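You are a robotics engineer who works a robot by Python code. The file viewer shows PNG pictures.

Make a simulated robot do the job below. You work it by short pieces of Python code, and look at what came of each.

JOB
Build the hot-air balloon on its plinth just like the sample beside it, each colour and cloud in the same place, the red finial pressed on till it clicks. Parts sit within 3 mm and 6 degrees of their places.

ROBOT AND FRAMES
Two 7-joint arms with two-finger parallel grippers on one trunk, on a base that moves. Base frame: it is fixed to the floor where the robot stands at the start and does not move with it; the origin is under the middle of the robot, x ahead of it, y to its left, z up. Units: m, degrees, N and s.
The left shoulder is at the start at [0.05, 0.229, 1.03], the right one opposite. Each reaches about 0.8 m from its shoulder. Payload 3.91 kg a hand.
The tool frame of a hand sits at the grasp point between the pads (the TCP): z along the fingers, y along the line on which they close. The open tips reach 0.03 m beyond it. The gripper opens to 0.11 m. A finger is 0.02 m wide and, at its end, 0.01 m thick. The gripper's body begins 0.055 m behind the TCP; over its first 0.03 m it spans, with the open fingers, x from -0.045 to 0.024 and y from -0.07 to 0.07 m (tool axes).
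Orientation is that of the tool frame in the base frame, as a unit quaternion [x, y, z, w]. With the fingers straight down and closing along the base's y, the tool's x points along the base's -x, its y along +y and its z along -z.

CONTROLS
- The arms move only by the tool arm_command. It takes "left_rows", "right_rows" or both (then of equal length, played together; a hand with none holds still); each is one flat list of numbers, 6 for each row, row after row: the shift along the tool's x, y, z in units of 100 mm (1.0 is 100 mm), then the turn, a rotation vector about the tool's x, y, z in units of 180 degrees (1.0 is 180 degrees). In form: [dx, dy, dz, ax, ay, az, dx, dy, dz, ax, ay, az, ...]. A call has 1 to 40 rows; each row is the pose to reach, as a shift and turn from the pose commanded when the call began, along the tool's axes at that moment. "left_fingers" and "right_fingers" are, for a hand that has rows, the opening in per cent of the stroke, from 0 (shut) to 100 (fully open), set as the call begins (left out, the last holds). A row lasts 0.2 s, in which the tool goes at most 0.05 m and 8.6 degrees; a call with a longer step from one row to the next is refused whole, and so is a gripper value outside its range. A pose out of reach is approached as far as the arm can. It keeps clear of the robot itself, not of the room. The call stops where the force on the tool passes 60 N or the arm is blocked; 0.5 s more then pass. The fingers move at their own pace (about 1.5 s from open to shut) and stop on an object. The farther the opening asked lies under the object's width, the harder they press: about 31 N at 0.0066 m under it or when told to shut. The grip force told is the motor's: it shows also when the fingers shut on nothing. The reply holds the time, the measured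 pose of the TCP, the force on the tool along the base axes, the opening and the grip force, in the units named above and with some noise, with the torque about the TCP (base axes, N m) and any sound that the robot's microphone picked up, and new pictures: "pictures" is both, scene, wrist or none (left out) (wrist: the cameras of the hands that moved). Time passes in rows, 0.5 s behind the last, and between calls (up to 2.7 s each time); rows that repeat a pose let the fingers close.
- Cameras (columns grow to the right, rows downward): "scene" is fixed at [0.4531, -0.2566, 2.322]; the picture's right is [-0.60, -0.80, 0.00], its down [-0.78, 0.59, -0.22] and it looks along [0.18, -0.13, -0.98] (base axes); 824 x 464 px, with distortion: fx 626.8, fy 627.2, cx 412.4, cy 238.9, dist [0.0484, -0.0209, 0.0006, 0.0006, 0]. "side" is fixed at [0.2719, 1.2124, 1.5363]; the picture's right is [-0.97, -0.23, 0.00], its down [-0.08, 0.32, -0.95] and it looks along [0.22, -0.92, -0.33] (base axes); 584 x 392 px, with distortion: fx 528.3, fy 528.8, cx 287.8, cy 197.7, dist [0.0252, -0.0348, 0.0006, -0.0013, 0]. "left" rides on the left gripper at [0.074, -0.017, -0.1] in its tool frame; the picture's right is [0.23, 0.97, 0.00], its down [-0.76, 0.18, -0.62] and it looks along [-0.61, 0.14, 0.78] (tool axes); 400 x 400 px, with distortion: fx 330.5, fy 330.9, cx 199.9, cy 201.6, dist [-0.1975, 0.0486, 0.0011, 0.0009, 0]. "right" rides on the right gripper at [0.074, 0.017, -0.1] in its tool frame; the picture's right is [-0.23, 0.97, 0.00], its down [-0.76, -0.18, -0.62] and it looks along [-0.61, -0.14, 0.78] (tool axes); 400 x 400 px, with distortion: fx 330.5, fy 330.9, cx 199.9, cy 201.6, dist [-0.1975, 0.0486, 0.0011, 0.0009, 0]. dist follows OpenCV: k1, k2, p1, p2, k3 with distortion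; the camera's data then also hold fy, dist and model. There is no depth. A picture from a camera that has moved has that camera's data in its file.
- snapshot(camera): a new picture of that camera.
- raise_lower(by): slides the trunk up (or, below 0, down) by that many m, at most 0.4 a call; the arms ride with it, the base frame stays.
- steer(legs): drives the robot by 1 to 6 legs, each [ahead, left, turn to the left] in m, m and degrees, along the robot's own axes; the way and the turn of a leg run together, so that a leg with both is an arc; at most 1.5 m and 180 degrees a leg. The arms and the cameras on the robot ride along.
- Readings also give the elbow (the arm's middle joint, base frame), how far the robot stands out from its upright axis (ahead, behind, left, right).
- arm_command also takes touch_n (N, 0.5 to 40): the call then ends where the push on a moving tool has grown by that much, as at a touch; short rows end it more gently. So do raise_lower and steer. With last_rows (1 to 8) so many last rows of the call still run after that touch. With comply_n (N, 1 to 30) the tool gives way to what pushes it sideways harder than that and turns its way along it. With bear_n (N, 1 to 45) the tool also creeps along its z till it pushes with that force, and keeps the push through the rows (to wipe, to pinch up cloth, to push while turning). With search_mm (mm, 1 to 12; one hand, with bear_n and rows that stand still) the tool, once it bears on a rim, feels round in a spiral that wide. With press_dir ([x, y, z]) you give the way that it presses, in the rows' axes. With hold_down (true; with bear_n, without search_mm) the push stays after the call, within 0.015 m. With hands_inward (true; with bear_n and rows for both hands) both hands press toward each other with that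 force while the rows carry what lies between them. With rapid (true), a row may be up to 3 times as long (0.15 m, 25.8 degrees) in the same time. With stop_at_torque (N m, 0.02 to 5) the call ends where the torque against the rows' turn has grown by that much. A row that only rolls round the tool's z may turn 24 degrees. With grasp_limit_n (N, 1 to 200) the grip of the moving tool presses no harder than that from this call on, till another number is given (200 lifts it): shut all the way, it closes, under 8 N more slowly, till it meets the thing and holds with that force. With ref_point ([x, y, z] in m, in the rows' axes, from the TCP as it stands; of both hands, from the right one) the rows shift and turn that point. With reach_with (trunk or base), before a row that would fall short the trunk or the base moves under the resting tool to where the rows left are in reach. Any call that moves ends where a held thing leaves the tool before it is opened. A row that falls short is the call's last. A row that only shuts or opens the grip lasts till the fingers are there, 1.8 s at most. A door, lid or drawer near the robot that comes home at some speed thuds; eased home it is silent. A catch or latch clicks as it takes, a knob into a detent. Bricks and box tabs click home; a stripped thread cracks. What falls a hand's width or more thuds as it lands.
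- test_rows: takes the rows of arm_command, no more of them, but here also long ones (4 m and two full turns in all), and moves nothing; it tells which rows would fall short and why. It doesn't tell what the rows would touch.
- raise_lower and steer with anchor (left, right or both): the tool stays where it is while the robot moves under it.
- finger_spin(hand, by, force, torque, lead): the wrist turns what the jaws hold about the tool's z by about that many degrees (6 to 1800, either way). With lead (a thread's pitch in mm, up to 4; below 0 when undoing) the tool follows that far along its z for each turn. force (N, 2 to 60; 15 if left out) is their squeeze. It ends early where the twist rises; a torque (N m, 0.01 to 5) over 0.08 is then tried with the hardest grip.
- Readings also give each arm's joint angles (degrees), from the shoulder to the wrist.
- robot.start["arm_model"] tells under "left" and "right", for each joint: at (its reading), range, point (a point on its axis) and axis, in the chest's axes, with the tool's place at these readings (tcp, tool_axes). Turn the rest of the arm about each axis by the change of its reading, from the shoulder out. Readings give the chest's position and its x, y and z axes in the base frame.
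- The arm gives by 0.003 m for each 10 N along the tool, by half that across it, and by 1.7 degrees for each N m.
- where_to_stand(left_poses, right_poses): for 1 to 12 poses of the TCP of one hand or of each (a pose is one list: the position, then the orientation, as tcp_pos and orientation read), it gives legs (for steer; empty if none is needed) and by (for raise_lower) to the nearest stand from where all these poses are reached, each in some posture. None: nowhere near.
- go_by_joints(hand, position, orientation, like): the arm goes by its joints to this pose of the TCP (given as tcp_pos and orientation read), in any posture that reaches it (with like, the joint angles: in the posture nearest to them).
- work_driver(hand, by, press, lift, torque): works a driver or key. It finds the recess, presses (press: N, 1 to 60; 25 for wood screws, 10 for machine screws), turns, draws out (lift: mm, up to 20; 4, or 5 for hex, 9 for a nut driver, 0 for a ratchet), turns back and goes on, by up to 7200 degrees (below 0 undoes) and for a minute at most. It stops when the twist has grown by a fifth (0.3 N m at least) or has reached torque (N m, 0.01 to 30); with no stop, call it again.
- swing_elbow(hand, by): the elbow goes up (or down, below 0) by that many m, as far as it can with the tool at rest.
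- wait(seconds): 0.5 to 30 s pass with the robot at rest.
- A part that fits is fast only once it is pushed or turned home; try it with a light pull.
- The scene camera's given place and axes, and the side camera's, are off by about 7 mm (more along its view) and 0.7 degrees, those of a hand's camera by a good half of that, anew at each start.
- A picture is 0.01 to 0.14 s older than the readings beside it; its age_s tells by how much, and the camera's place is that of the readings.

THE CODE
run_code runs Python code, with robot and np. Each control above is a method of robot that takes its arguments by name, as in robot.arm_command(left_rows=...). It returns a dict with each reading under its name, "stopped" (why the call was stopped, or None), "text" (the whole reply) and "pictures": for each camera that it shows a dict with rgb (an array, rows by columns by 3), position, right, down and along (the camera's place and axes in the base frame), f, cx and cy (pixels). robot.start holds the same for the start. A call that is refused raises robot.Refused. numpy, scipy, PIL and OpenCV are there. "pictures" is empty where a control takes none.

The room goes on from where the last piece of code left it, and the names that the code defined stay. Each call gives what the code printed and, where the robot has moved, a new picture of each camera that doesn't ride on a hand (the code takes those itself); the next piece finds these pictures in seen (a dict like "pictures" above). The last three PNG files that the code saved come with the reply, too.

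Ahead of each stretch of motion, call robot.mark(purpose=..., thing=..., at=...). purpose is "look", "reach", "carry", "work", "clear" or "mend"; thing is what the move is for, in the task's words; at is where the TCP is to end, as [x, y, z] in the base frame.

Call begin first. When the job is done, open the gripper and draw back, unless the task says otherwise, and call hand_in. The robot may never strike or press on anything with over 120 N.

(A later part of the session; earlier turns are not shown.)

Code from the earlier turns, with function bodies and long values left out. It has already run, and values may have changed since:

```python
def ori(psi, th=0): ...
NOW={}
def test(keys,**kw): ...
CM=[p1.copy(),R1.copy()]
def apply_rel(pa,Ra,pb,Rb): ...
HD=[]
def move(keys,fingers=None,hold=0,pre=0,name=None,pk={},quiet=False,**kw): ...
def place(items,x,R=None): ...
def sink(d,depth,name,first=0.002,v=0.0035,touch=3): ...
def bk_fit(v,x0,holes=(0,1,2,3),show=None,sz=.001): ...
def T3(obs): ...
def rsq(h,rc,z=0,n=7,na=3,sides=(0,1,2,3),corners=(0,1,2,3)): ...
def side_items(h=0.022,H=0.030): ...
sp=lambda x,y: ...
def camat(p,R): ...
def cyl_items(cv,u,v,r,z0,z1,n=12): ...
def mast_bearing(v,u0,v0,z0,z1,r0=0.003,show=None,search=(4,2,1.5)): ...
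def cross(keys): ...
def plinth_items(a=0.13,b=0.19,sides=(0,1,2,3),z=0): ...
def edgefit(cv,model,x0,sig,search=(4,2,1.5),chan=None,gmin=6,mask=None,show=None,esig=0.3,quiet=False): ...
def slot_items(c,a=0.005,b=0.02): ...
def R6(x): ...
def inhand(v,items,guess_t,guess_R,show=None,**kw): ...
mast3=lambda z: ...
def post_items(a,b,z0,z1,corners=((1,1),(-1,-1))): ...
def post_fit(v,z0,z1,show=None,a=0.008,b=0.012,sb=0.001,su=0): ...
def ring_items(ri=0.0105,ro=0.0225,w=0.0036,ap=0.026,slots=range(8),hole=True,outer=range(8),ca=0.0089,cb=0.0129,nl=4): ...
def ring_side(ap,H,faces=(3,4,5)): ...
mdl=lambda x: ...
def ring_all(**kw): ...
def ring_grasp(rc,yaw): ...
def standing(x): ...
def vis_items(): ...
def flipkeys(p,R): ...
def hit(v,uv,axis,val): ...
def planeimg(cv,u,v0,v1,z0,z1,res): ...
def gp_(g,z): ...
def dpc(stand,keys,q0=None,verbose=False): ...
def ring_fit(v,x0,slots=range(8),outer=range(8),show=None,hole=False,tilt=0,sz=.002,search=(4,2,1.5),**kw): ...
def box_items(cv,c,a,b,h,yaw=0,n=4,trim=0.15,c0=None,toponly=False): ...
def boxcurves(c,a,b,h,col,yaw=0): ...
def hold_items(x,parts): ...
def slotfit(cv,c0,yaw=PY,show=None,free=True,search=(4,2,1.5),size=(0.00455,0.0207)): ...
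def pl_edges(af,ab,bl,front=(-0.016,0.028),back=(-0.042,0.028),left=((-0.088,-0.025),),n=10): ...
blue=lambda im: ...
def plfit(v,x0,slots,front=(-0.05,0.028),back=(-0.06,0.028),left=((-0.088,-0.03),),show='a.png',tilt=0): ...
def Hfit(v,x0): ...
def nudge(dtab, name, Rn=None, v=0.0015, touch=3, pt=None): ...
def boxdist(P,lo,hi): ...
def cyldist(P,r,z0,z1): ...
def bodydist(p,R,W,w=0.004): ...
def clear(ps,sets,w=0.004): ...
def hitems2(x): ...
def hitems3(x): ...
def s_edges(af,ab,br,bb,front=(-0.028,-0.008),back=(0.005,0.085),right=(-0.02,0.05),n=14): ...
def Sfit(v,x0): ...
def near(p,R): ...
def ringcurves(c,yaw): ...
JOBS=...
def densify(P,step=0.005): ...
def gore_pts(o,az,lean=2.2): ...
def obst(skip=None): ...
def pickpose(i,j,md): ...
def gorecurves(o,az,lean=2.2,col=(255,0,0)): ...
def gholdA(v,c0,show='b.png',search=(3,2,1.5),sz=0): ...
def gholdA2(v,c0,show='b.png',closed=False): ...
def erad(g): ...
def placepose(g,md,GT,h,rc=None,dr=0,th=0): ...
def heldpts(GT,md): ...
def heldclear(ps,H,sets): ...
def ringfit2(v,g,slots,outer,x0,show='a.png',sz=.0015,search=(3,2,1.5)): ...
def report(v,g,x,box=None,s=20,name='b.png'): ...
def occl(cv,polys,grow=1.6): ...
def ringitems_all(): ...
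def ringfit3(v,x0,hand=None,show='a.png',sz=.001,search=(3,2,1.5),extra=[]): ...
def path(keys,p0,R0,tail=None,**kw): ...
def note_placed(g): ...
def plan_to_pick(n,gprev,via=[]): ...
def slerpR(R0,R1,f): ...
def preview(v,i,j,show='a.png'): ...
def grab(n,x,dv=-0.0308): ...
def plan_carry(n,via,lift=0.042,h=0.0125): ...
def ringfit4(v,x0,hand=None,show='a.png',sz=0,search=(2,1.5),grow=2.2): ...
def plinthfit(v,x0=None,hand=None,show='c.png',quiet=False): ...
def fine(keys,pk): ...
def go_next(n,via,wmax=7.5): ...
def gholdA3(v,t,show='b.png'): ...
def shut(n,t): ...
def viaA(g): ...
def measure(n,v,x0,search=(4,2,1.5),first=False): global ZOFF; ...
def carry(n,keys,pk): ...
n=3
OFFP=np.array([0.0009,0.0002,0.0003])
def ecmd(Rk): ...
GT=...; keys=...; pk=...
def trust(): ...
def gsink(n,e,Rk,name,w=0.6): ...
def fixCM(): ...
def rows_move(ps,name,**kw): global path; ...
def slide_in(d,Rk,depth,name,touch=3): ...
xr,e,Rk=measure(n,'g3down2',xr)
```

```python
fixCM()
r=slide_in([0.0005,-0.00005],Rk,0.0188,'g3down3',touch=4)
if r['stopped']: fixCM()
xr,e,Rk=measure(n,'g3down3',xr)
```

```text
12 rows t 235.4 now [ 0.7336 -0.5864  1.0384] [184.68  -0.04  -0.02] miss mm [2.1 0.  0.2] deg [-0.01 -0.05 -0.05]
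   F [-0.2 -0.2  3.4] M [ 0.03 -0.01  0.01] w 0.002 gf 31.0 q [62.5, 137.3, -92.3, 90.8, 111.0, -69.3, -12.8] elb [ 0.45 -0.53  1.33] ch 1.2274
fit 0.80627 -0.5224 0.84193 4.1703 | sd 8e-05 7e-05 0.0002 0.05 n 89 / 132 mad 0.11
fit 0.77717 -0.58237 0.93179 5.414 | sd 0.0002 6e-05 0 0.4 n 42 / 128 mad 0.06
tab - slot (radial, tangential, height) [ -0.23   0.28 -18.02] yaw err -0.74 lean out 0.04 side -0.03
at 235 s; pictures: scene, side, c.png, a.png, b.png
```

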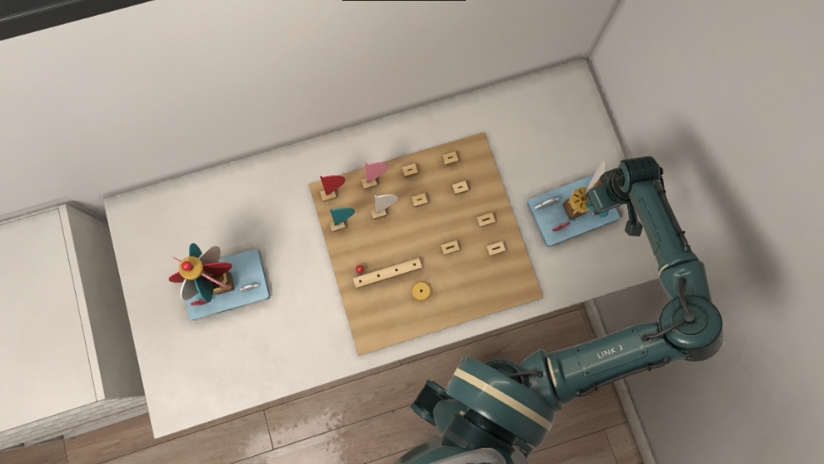

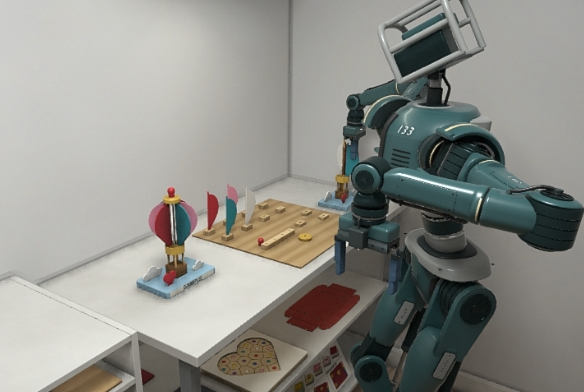

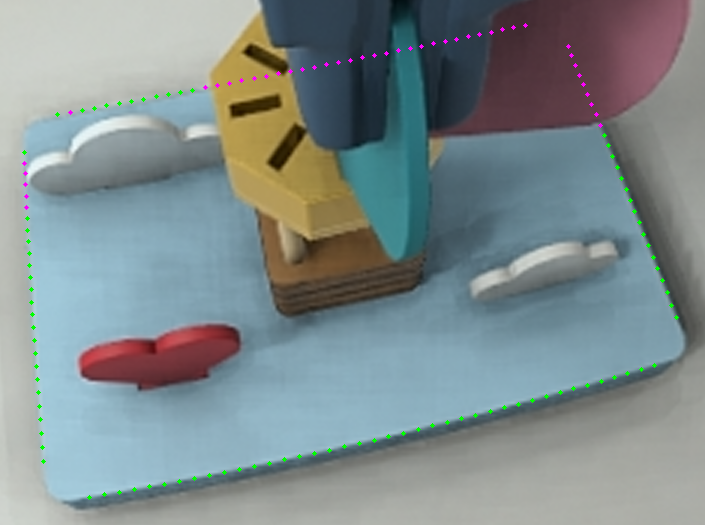

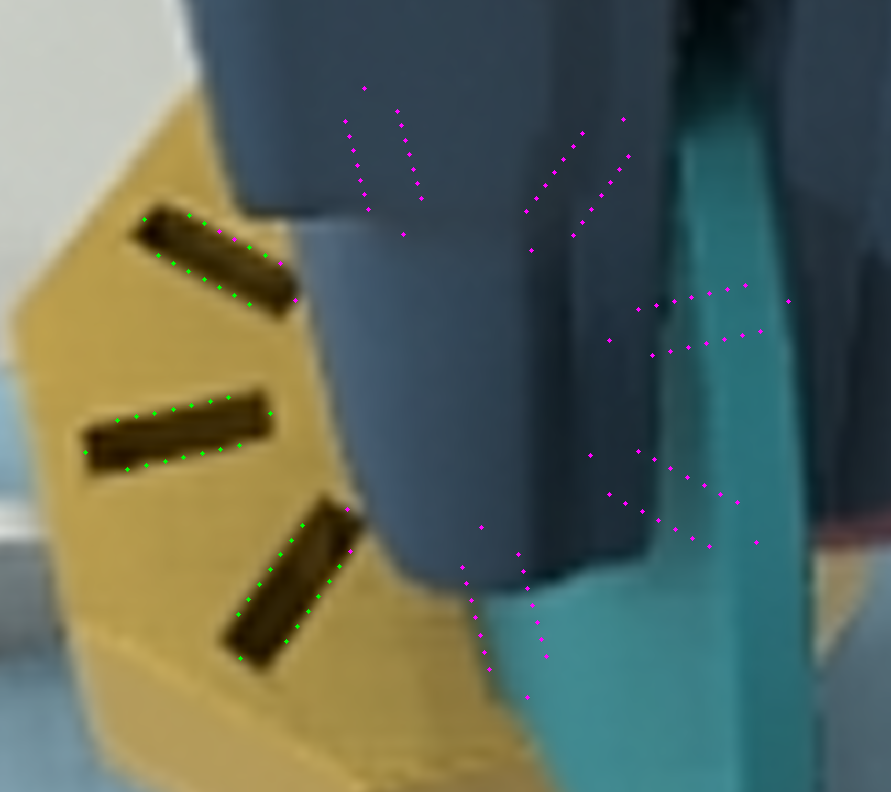

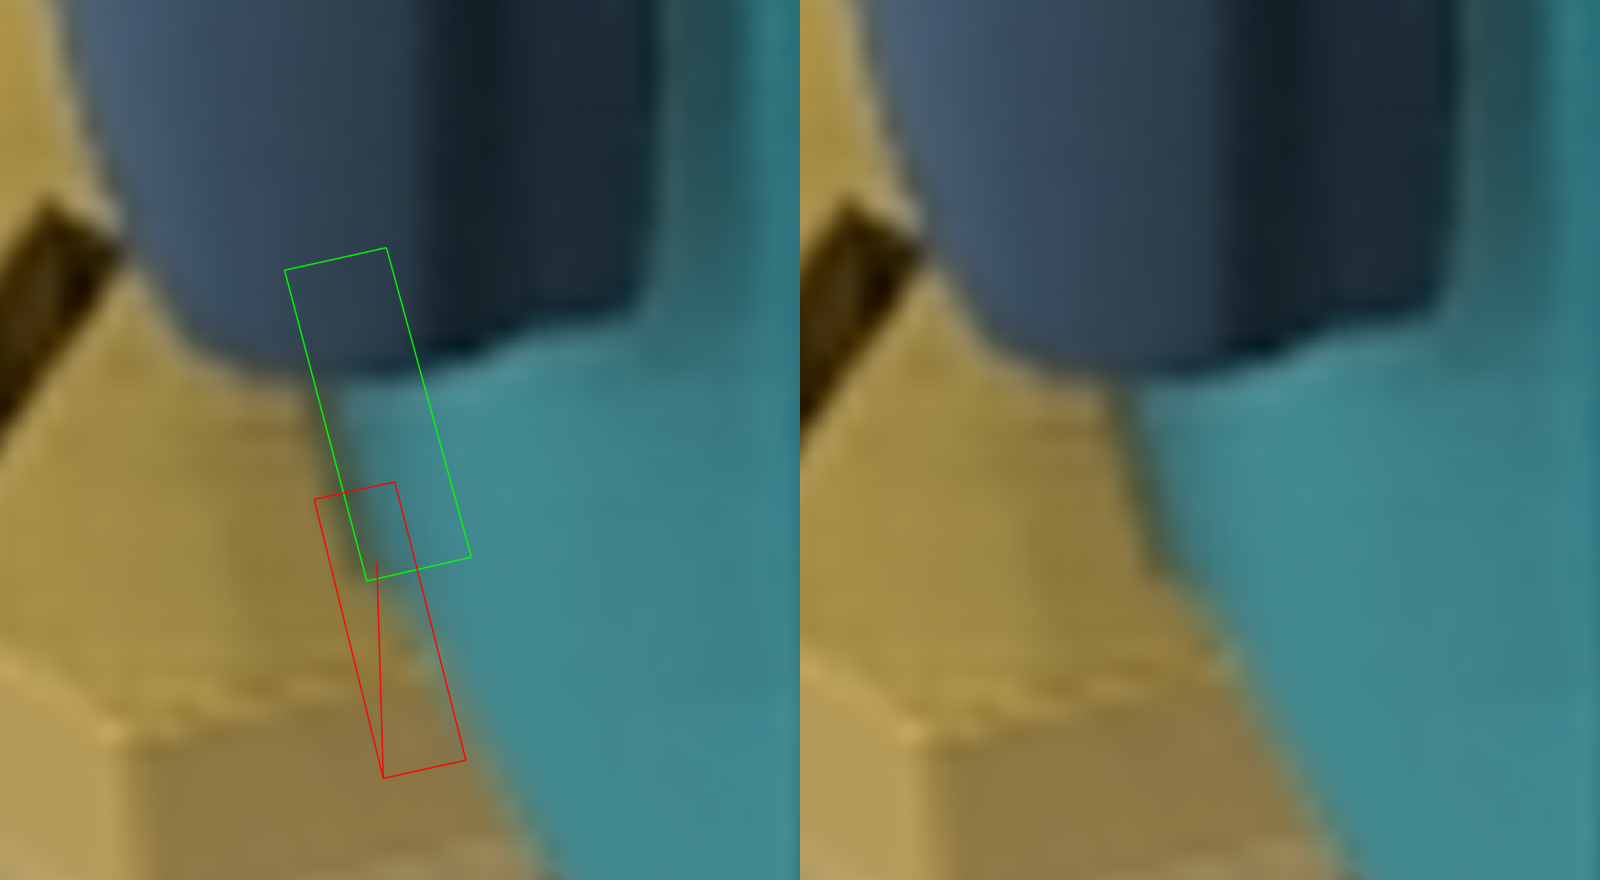

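```python
RYAW=5.2
n=4; col,g,i,j,md=JOBS[n]
x=go_next(n,[(np.r_[0.755,-0.51,1.14],ori(202,0))])
```

```text
{'mast': (np.float64(33.5), 'fing', 8), 'ring': (np.float64(129.3), 'fing', 0), 'gores': (np.float64(17.8), 'fing', 86), 'placed': (np.float64(12.3), 'fing', 0), 'wall v': np.float64(-0.6485)}
reach True worst 0.012296445669301371 20
1 rows t 236.0 now [ 0.731  -0.5849  1.0368] [184.57  -0.16  -0.06] miss mm [-2.5  1.5 -1.5] deg [-0.03 -0.12 -0.1 ]
   F [-0.5  0.4  0.3] M [-0.01 -0.01 -0.03] w 0.0162 gf 0.1 q [62.5, 137.3, -92.4, 90.9, 110.9, -69.1, -12.7] elb [ 0.45 -0.53  1.33] ch 1.2273
20 rows t 240.4 now [ 0.9073 -0.1607  1.0135] [270.21  -2.15   0.3 ] miss mm [-1.5 -3.2  0.5] deg [-0.05  0.3   0.21]
   F [ 0.4 -0.2 -0.2] M [ 0.   -0.03  0.03] w 0.0162 gf 0.0 q [48.5, 72.2, -41.8, 86.4, 79.2, -95.7, -39.1] elb [ 0.71 -0.39  1.17] ch 1.2274
fit 0.90867 -0.12688 0.8425 | sd 0.0001 0.0001 0 n 18 / 18 mad 0.05
holder off [-0.1 -0.2  0. ]
at 240 s; pictures: scene, side, c.png, b.png, a.png
```

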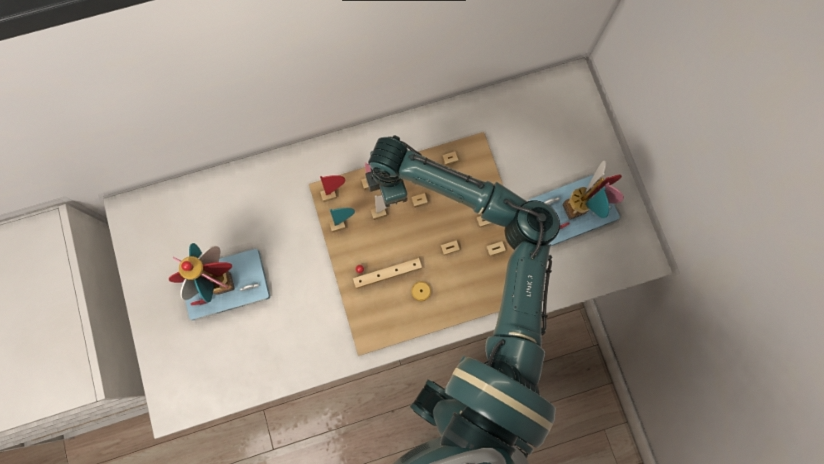

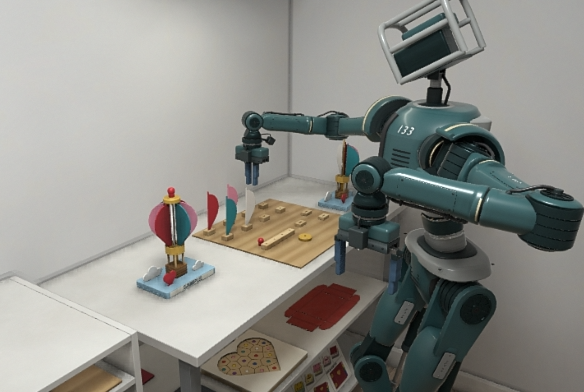

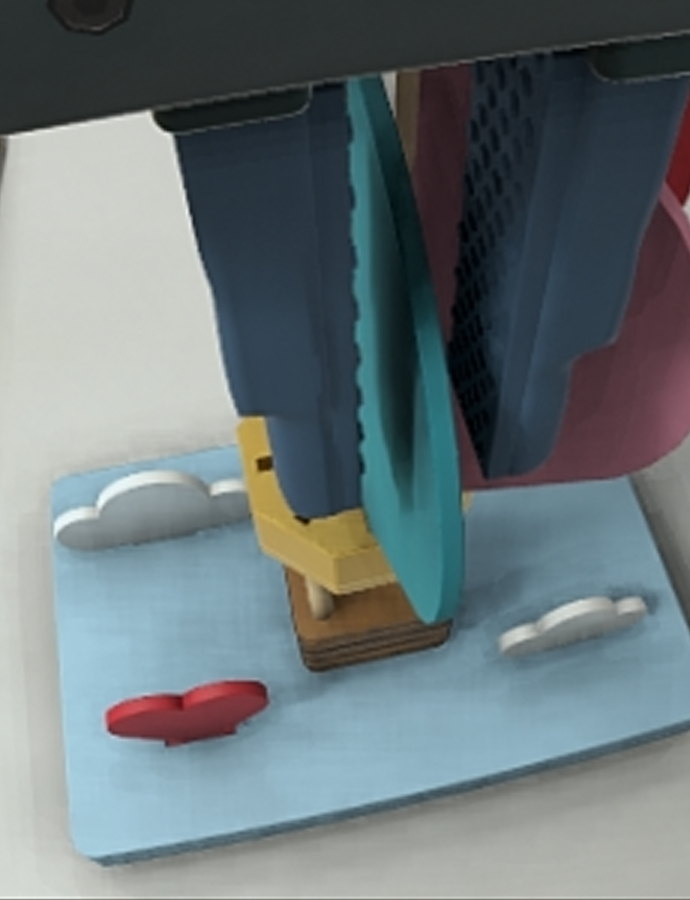

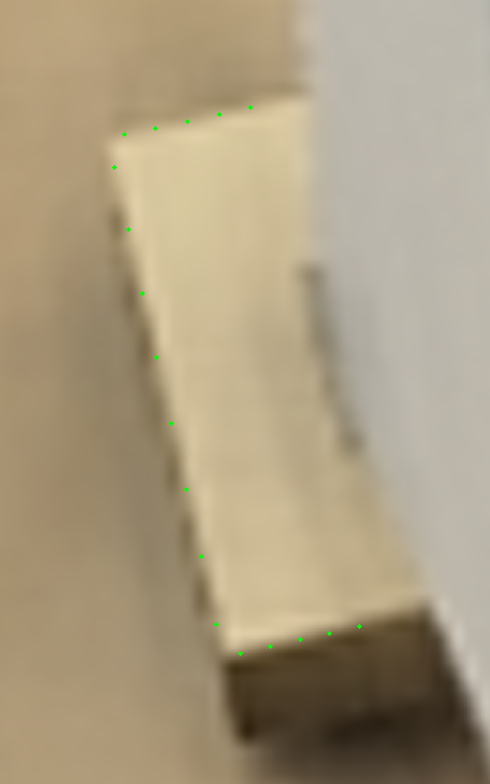

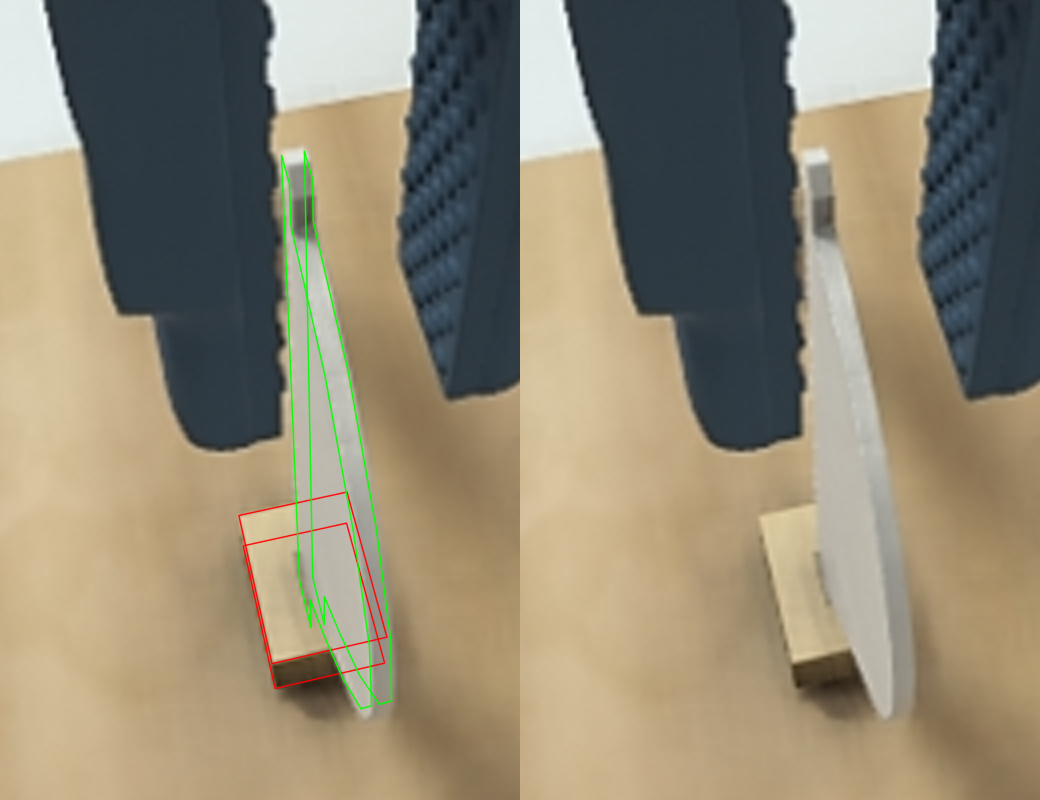

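```python
def plan_carry(n,via,lift=0.042,h=0.0105,off=(0.0003,0),wmax=7.5):
    col,g,i,j,md=JOBS[n]; hov,RH=placepose(g,md,GT,h,dr=off[0]); hov=hov+np.cross([0,0,1],erad(g))*off[1]; p0=NOW['p']
    keys=[(p0+[0,0,lift],NOW['R'])]+via+[(hov+erad(g)*0.003+[0,0,0.008],RH),(hov,RH)]
    pk=dict(vmax=0.03,blend=0.014,ramp=3.5,wmax=wmax,tail=(0.002,0.004,0.0055,0.0065))
    ps=path(keys,p0,NOW['R'],**pk); F=fine(keys,pk)
    clear(F,obst()); heldclear(F,heldpts(GT,md),obst()); test(keys,**pk)
    print(np.round([(q[0]-p0)*1000 for q in ps],1)[:4].tolist(),np.round([(q[0]-hov)*1000 for q in ps],1)[-9:-3].tolist())
    return keys,pk
t=grab(n,x)
if t is not None and abs(t[1])<0.0025 and abs(t[0]+0.027)<0.004:
    GT=shut(n,t); print(NOW['p']-CM[0]-OFFP); trust()
    keys,pk=plan_carry(n,[(np.r_[0.875,-0.21,1.06],ori(252,-1)),(np.r_[0.80,-0.36,1.085],ori(195,0)),(np.r_[0.745,-0.495,1.085],ori(143,0)),viaA(g)],off=(0.0014,-0.0006))
```

```text
10 rows t 243.7 now [ 0.9085 -0.1552  0.9488] [269.86  -2.02   0.04] miss mm [-0.2  2.5 -0.2] deg [-0.18  0.04 -0.14]
   F [-0.  -0.8  0. ] M [-0.01  0.01  0.  ] w 0.0162 gf 0.2 q [42.6, 69.5, -44.0, 83.6, 76.3, -87.2, -39.4] elb [ 0.71 -0.38  1.15] ch 1.2274
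fit 0.90809 -0.12649 0.8425 | sd 8e-05 9e-05 0 n 17 / 17 mad 0.11
holder in tool [-24.9713   0.4225 107.209 ]
1 rows t 244.3 now [ 0.9082 -0.1553  0.949 ] [269.86  -2.02   0.05] miss mm [-0.3 -0.1  0.2] deg [-0.    0.01 -0.  ]
   F [ 0.5  0.5 -0.6] M [0.02 0.03 0.01] w 0.0024 gf 30.9 q [42.6, 69.5, -44.0, 83.7, 76.4, -87.2, -39.4] elb [ 0.7  -0.38  1.15] ch 1.2274
fit 0.90811 -0.12656 0.8425 | sd 8e-05 8e-05 0 n 17 / 17 mad 0.07
holder in tool [-25.0016   0.0934 107.401 ]
fit 0.9082 -0.12633 0.84197 | sd 8e-05 0.0004 0.0009 n 21 / 21 mad 0.06
g4grip holder in tool [-25.2194   0.0098 107.9362]
GT [-24.5577   0.     123.1605]
[ 0.0006 -0.0002 -0.0012]
{'mast': (np.float64(33.7), 'fing', 125), 'ring': (np.float64(97.0), 'fing', 145), 'gores': (np.float64(35.6), 'rail', 0), 'placed': (np.float64(12.1), 'fing', 145), 'wall v': np.float64(-0.6151)}
held {'mast': (13.1, 128, 146), 'ring': (4.3, 145, 146), 'gores': (49.0, 10, 146), 'placed': (10.1, 133, 146)}
29 rows: every row is in reach
[[0.0, 0.0, 4.2], [-0.0, 0.0, 16.7], [-0.7, -1.1, 37.5], [-9.2, -15.4, 61.1]] [[4.1, 59.3, 19.1], [-0.6, 30.6, 16.8], [-2.1, 10.6, 11.5], [-1.1, 0.9, 3.9], [0.0, 0.0, 0.0], [0.0, 0.0, -2.0]]
at 244 s; pictures: scene, side, a.png, b.png, c.png
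```

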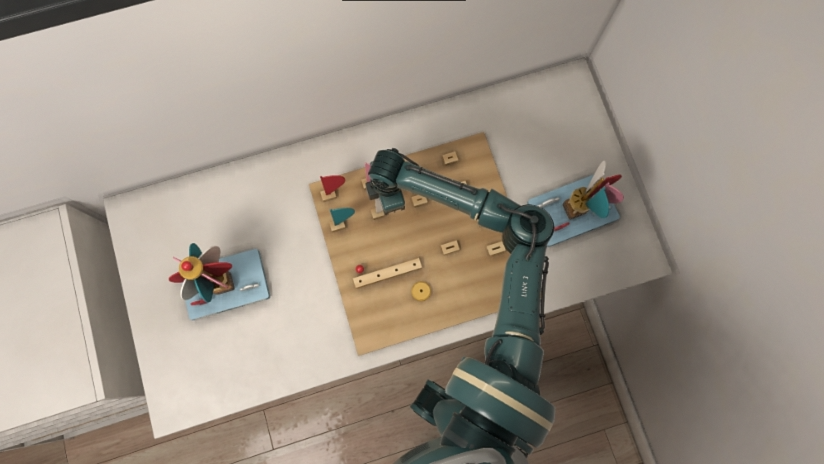

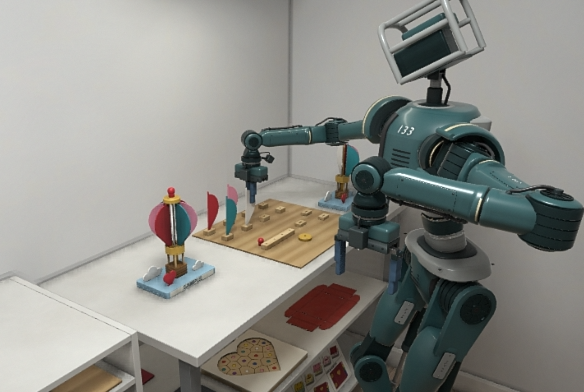

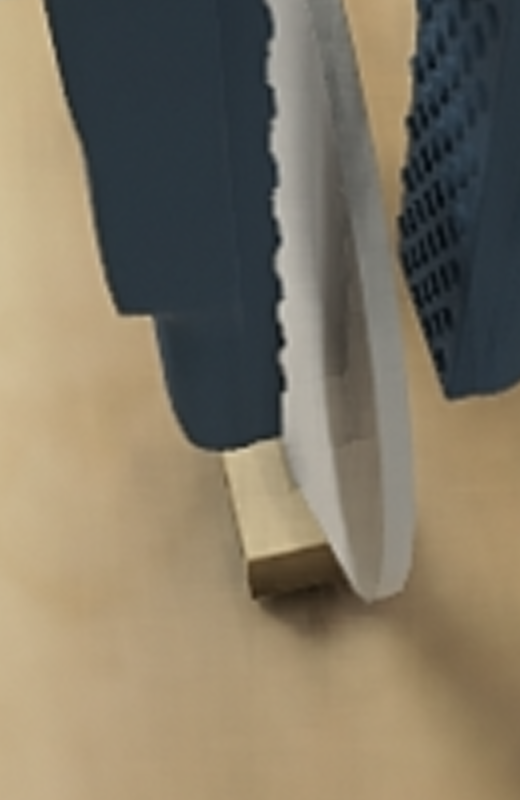

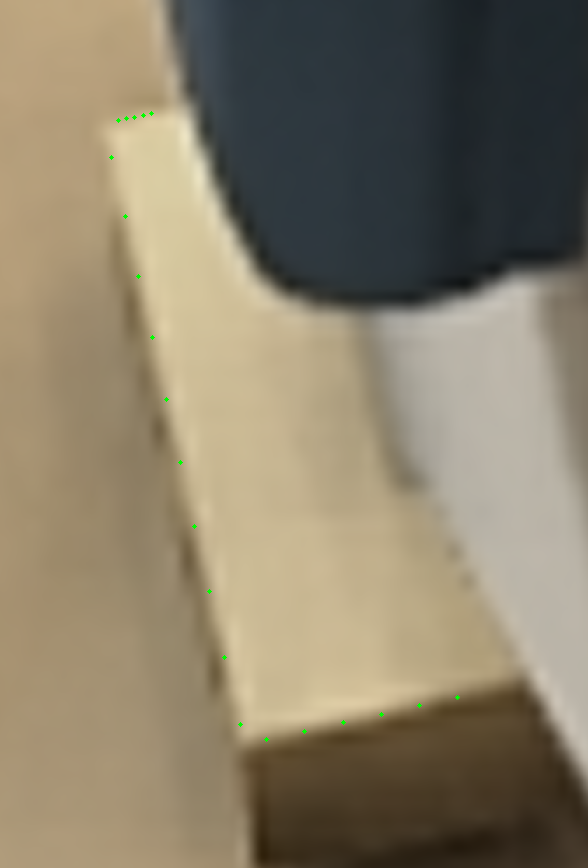

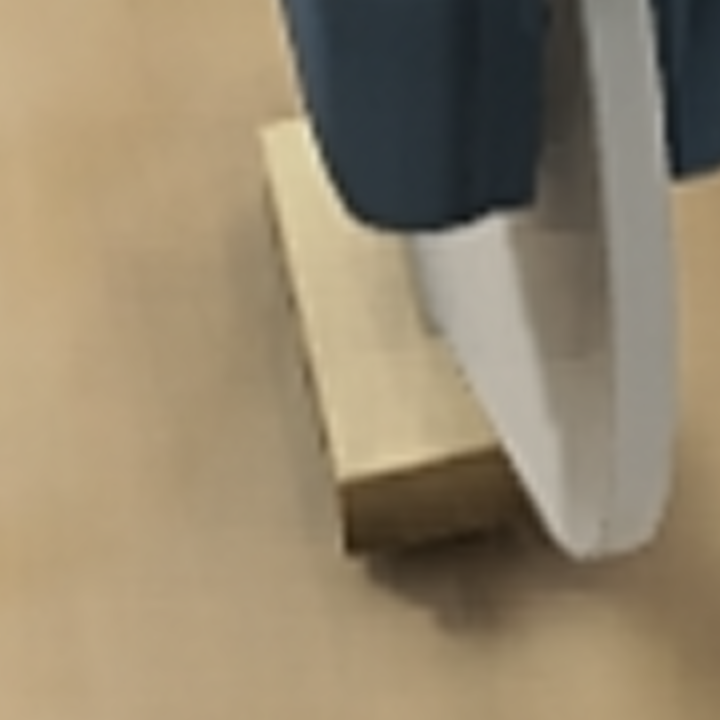

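```python
CM[0][2]-=0.0008; trust()
keys,pk=plan_carry(n,[(np.r_[0.875,-0.21,1.06],ori(252,-1)),(np.r_[0.80,-0.36,1.085],ori(195,0)),(np.r_[0.745,-0.495,1.085],ori(143,0)),viaA(g)],off=(0.0014,-0.0006))
xr,e,Rk=carry(n,keys,pk); print('by command',np.round(ecmd(Rk)*1000,2))
```

```text
{'mast': (np.float64(33.7), 'fing', 125), 'ring': (np.float64(97.0), 'fing', 145), 'gores': (np.float64(35.0), 'rail', 0), 'placed': (np.float64(12.1), 'fing', 145), 'wall v': np.float64(-0.6151)}
held {'mast': (13.1, 128, 146), 'ring': (4.3, 145, 146), 'gores': (49.0, 10, 146), 'placed': (10.1, 133, 146)}
29 rows: every row is in reach
[[0.0, 0.0, 4.2], [-0.0, 0.0, 16.7], [-0.7, -1.1, 37.5], [-9.1, -15.3, 61.2]] [[4.1, 59.4, 19.1], [-0.6, 30.6, 16.8], [-2.1, 10.6, 11.5], [-1.1, 0.9, 3.9], [0.0, 0.0, 0.0], [0.0, 0.0, -2.0]]
29 rows t 250.4 now [ 0.7428 -0.5542  1.0582] [140.21  -0.33  -0.2 ] miss mm [ 0.9 -0.5 -1. ] deg [-0.36 -0.12  0.01]
   F [ 0.7 -0.6 -1.3] M [ 0.02 -0.    0.  ] w 0.0023 gf 30.5 q [52.7, 137.8, -86.8, 95.8, 116.2, -66.0, 35.6] elb [ 0.47 -0.51  1.36] ch 1.2275
fit 0.80527 -0.52233 0.83834 4.1633 | sd 0.0001 7e-05 0.0003 0.07 n 70 / 132 mad 0.05
fit 0.7756 -0.58279 0.9322 5.2012 | sd 0.0001 0.0001 0 0.4 n 47 / 128 mad 0.06
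fit 0.77531 -0.58246 0.93306 5.2165 | sd 0.0004 0.0004 0.001 0.4 n 47 / 128 mad 0.06
ZOFF 0.09388750417437663
fit 0.77559 -0.58277 0.93223 5.1831 | sd 0.0001 0.0001 0 0.4 n 47 / 128 mad 0.05
tab - slot (radial, tangential, height) [ 1.23 -0.58  2.94] yaw err 0.02 lean out 0.33 side -0.20
by command [ 1.25 -0.64  4.03]
at 250 s; pictures: scene, side, c.png, a.png, b.png
```

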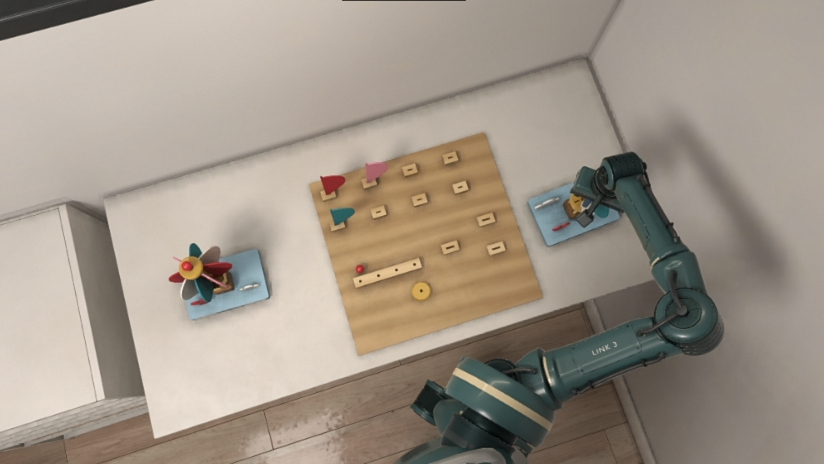

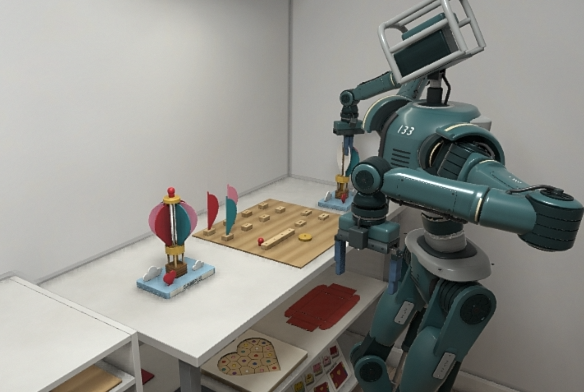

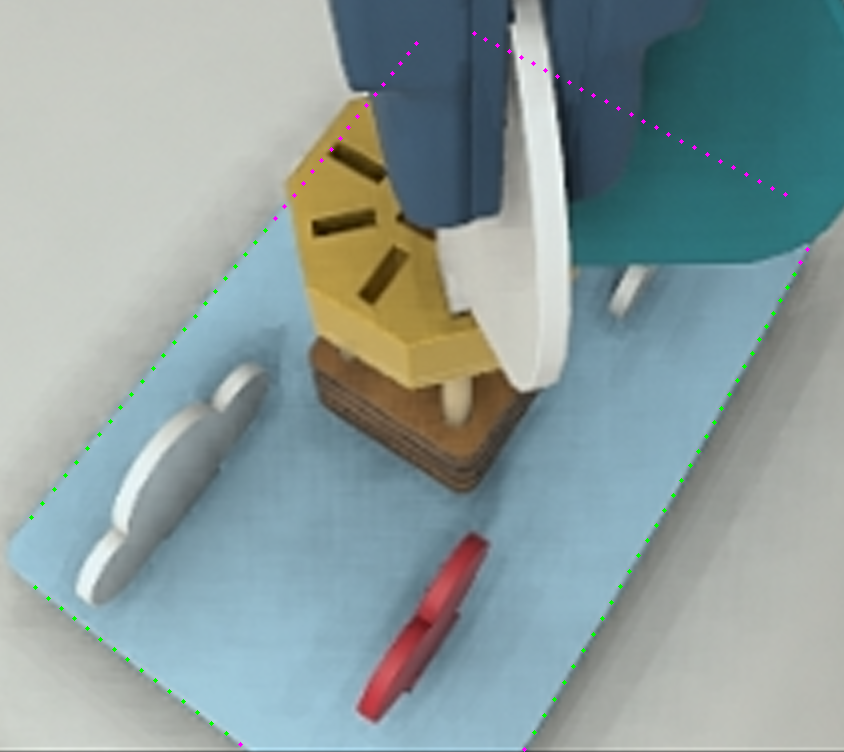

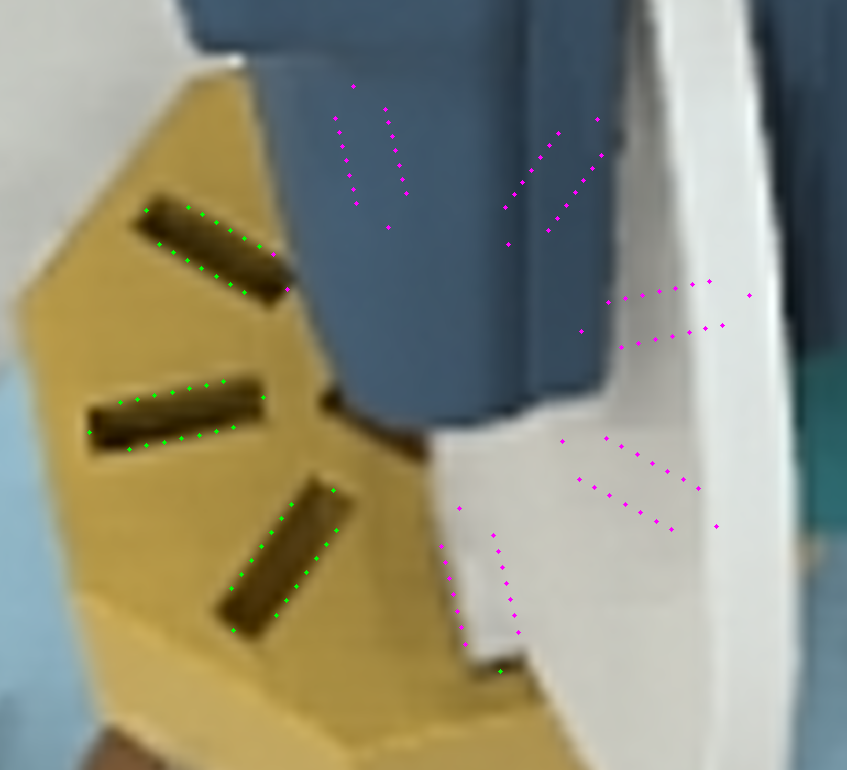

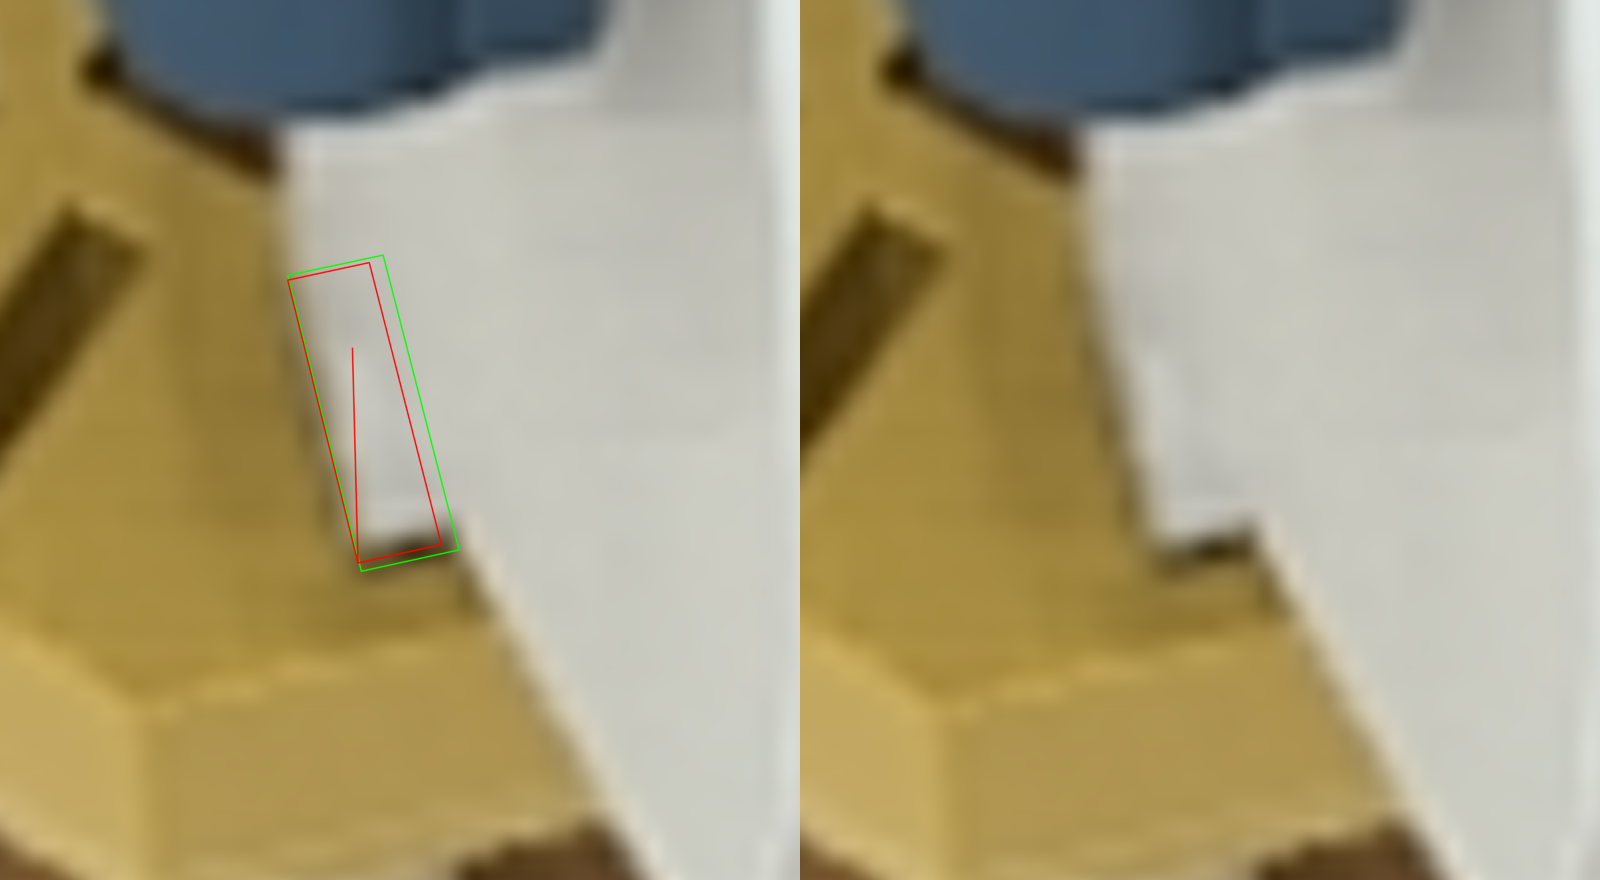

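```python
r=sink(Rk@[-0.001,0.00045,0],e[2]+0.019,'g4down',first=0.0012,v=0.0022,touch=2.5)
if r['stopped']: fixCM()
xr,e,Rk=measure(n,'g4down',xr)
```

```text
12 rows t 251.8 now [ 0.7437 -0.5536  1.055 ] [140.19  -0.41  -0.38] miss mm [ 0.4  1.5 18.7] deg [-0.2   0.05 -0.02]
   F [-0.8 -0.5 -0.8] M [-0.01 -0.   -0.03] w 0.0023 gf 31.0 q [52.9, 137.5, -87.3, 95.7, 116.1, -65.6, 35.6] elb [ 0.47 -0.52  1.36] ch 1.2275
    ["stopped in row 4 (right hand): the force on the tool changed by as much as was asked; the commanded pose now lies on the row's line, as far along as the tool got"]
fit 0.80567 -0.52212 0.83829 4.1726 | sd 0.0001 7e-05 0.0003 0.07 n 72 / 132 mad 0.05
fit 0.77606 -0.58239 0.93217 5.2735 | sd 0.0001 0.0001 0 0.4 n 46 / 128 mad 0.06
tab - slot (radial, tangential, height) [ 0.83 -0.56 -0.2 ] yaw err -0.08 lean out 0.41 side -0.38
at 252 s; pictures: scene, side, c.png, a.png, b.png
```

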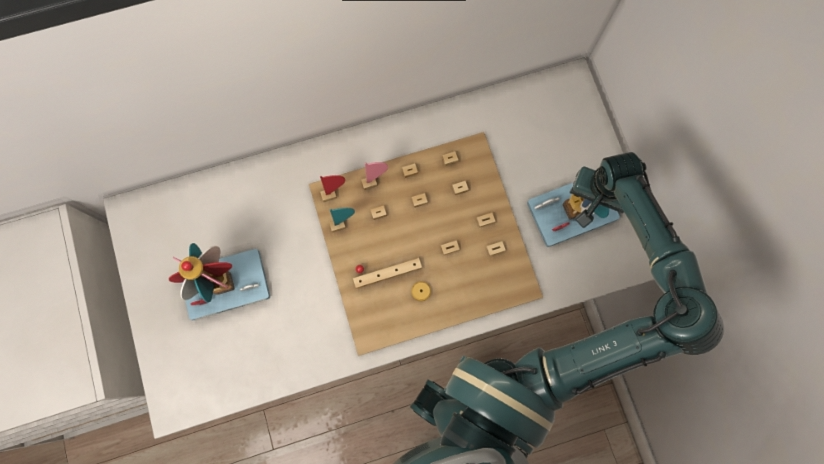

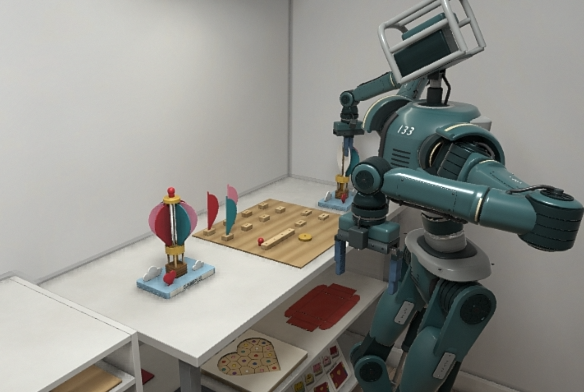

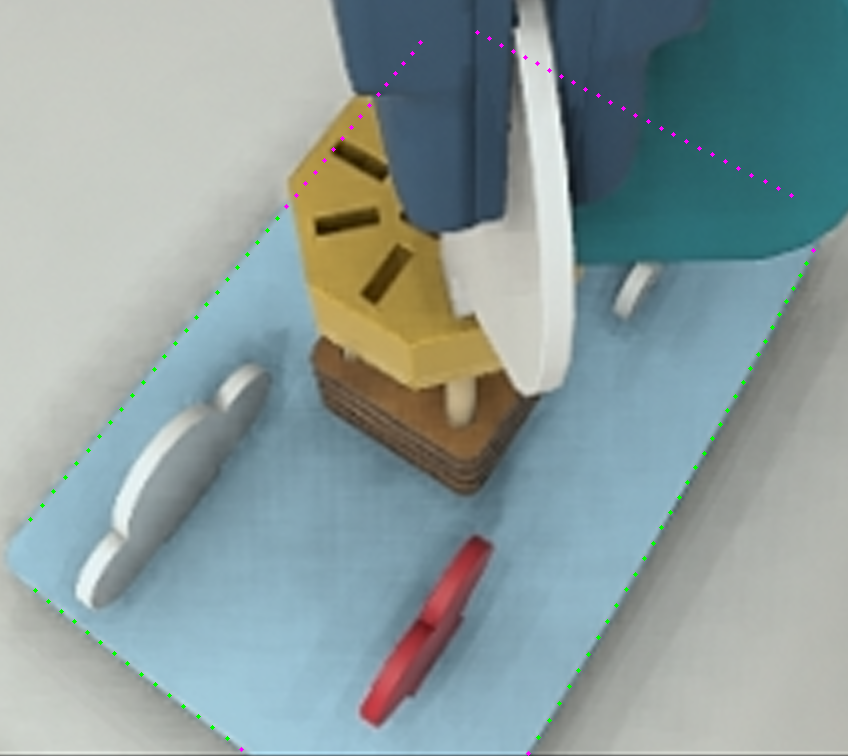

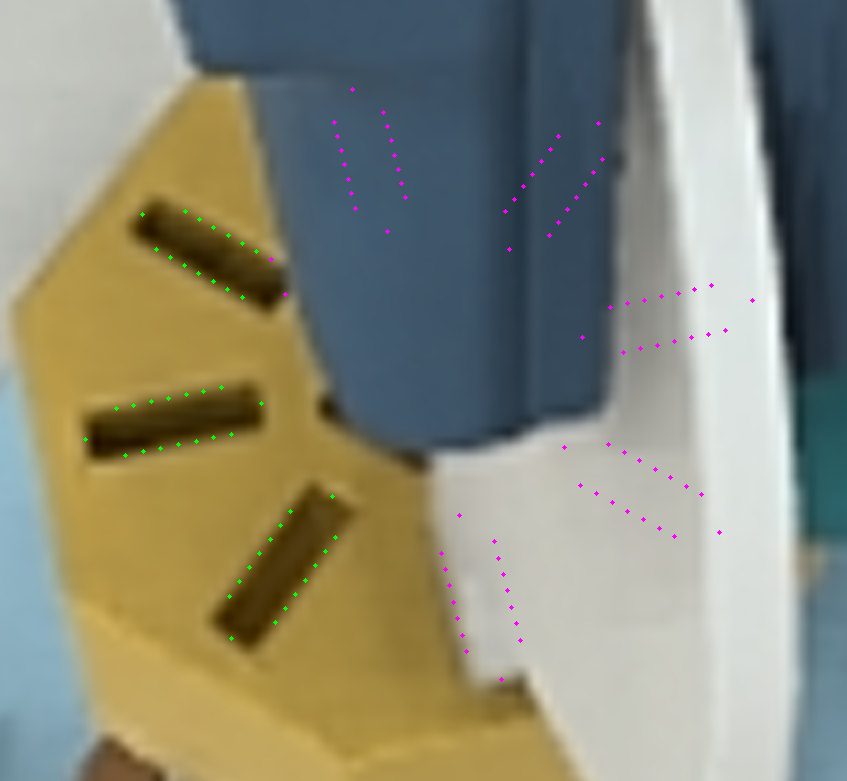

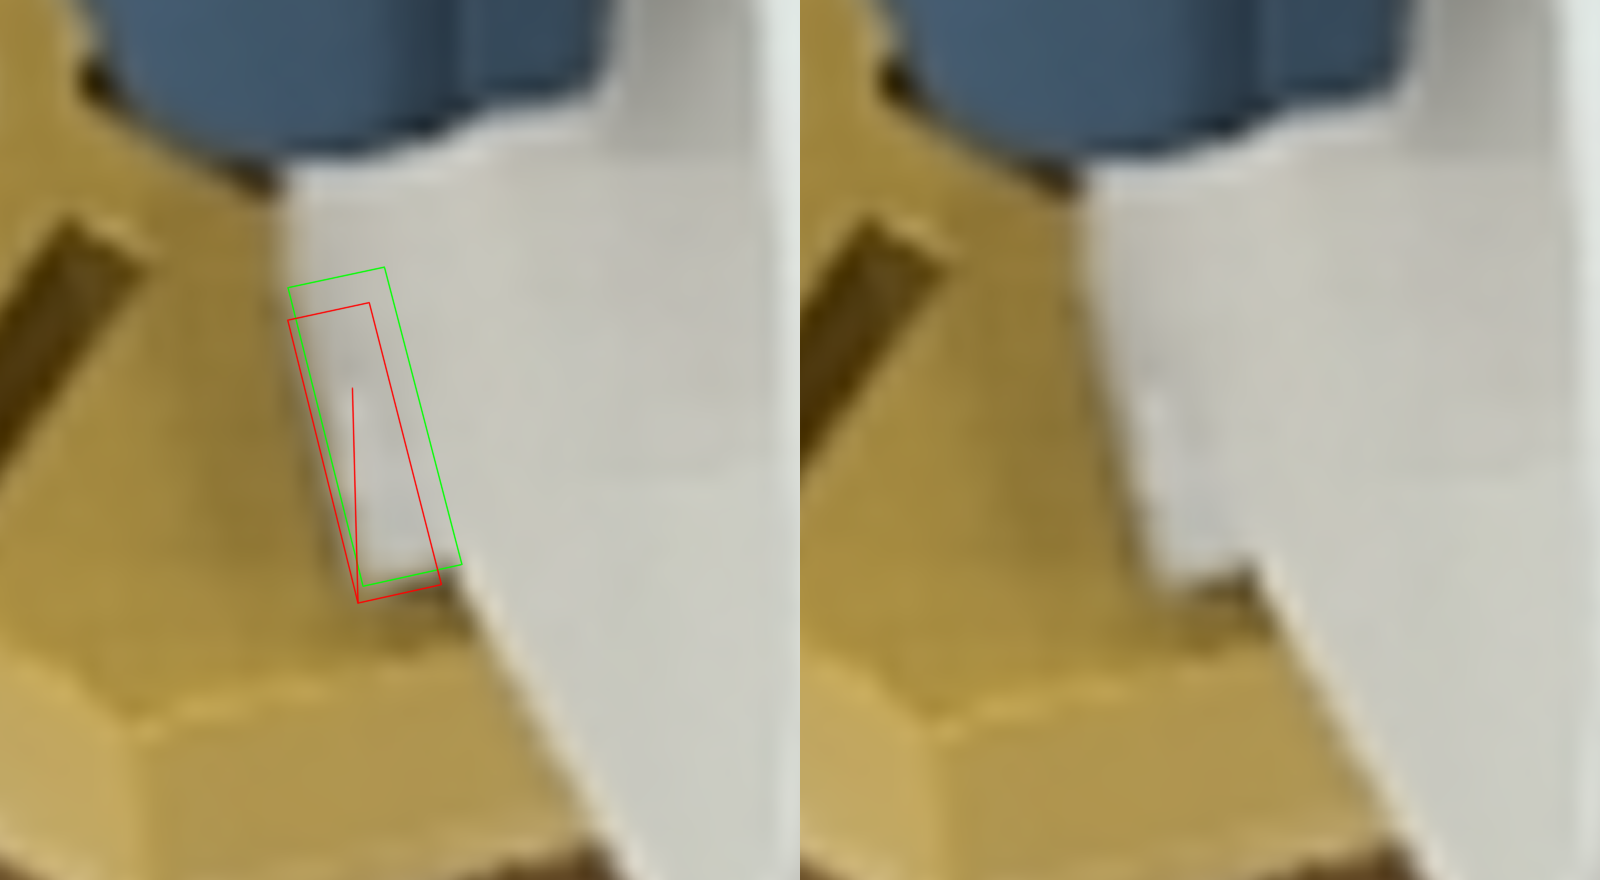

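```python
r=slide_in([-0.00055,0.00042],Rk,0.0188,'g4down2',touch=3.5)
if r['stopped']: fixCM()
xr,e,Rk=measure(n,'g4down2',xr)
```

```text
12 rows t 254.6 now [ 0.7433 -0.5548  1.0369] [140.19  -0.42  -0.3 ] miss mm [-0.6 -0.5  0.8] deg [ 0.05 -0.06  0.  ]
   F [-0.1 -0.5  1.6] M [-0.05 -0.02  0.02] w 0.0023 gf 31.0 q [53.7, 136.1, -89.9, 95.6, 115.1, -63.1, 36.0] elb [ 0.48 -0.52  1.36] ch 1.2276
fit 0.80488 -0.52224 0.83853 4.1652 | sd 9e-05 7e-05 0.0002 0.06 n 73 / 132 mad 0.05
fit 0.77532 -0.58236 0.93242 5.1595 | sd 0.0001 0.0001 0 0.4 n 41 / 128 mad 0.1
tab - slot (radial, tangential, height) [ -0.2    0.   -18.45] yaw err 0.03 lean out 0.42 side -0.30
at 255 s; pictures: scene, side, c.png, a.png, b.png
```

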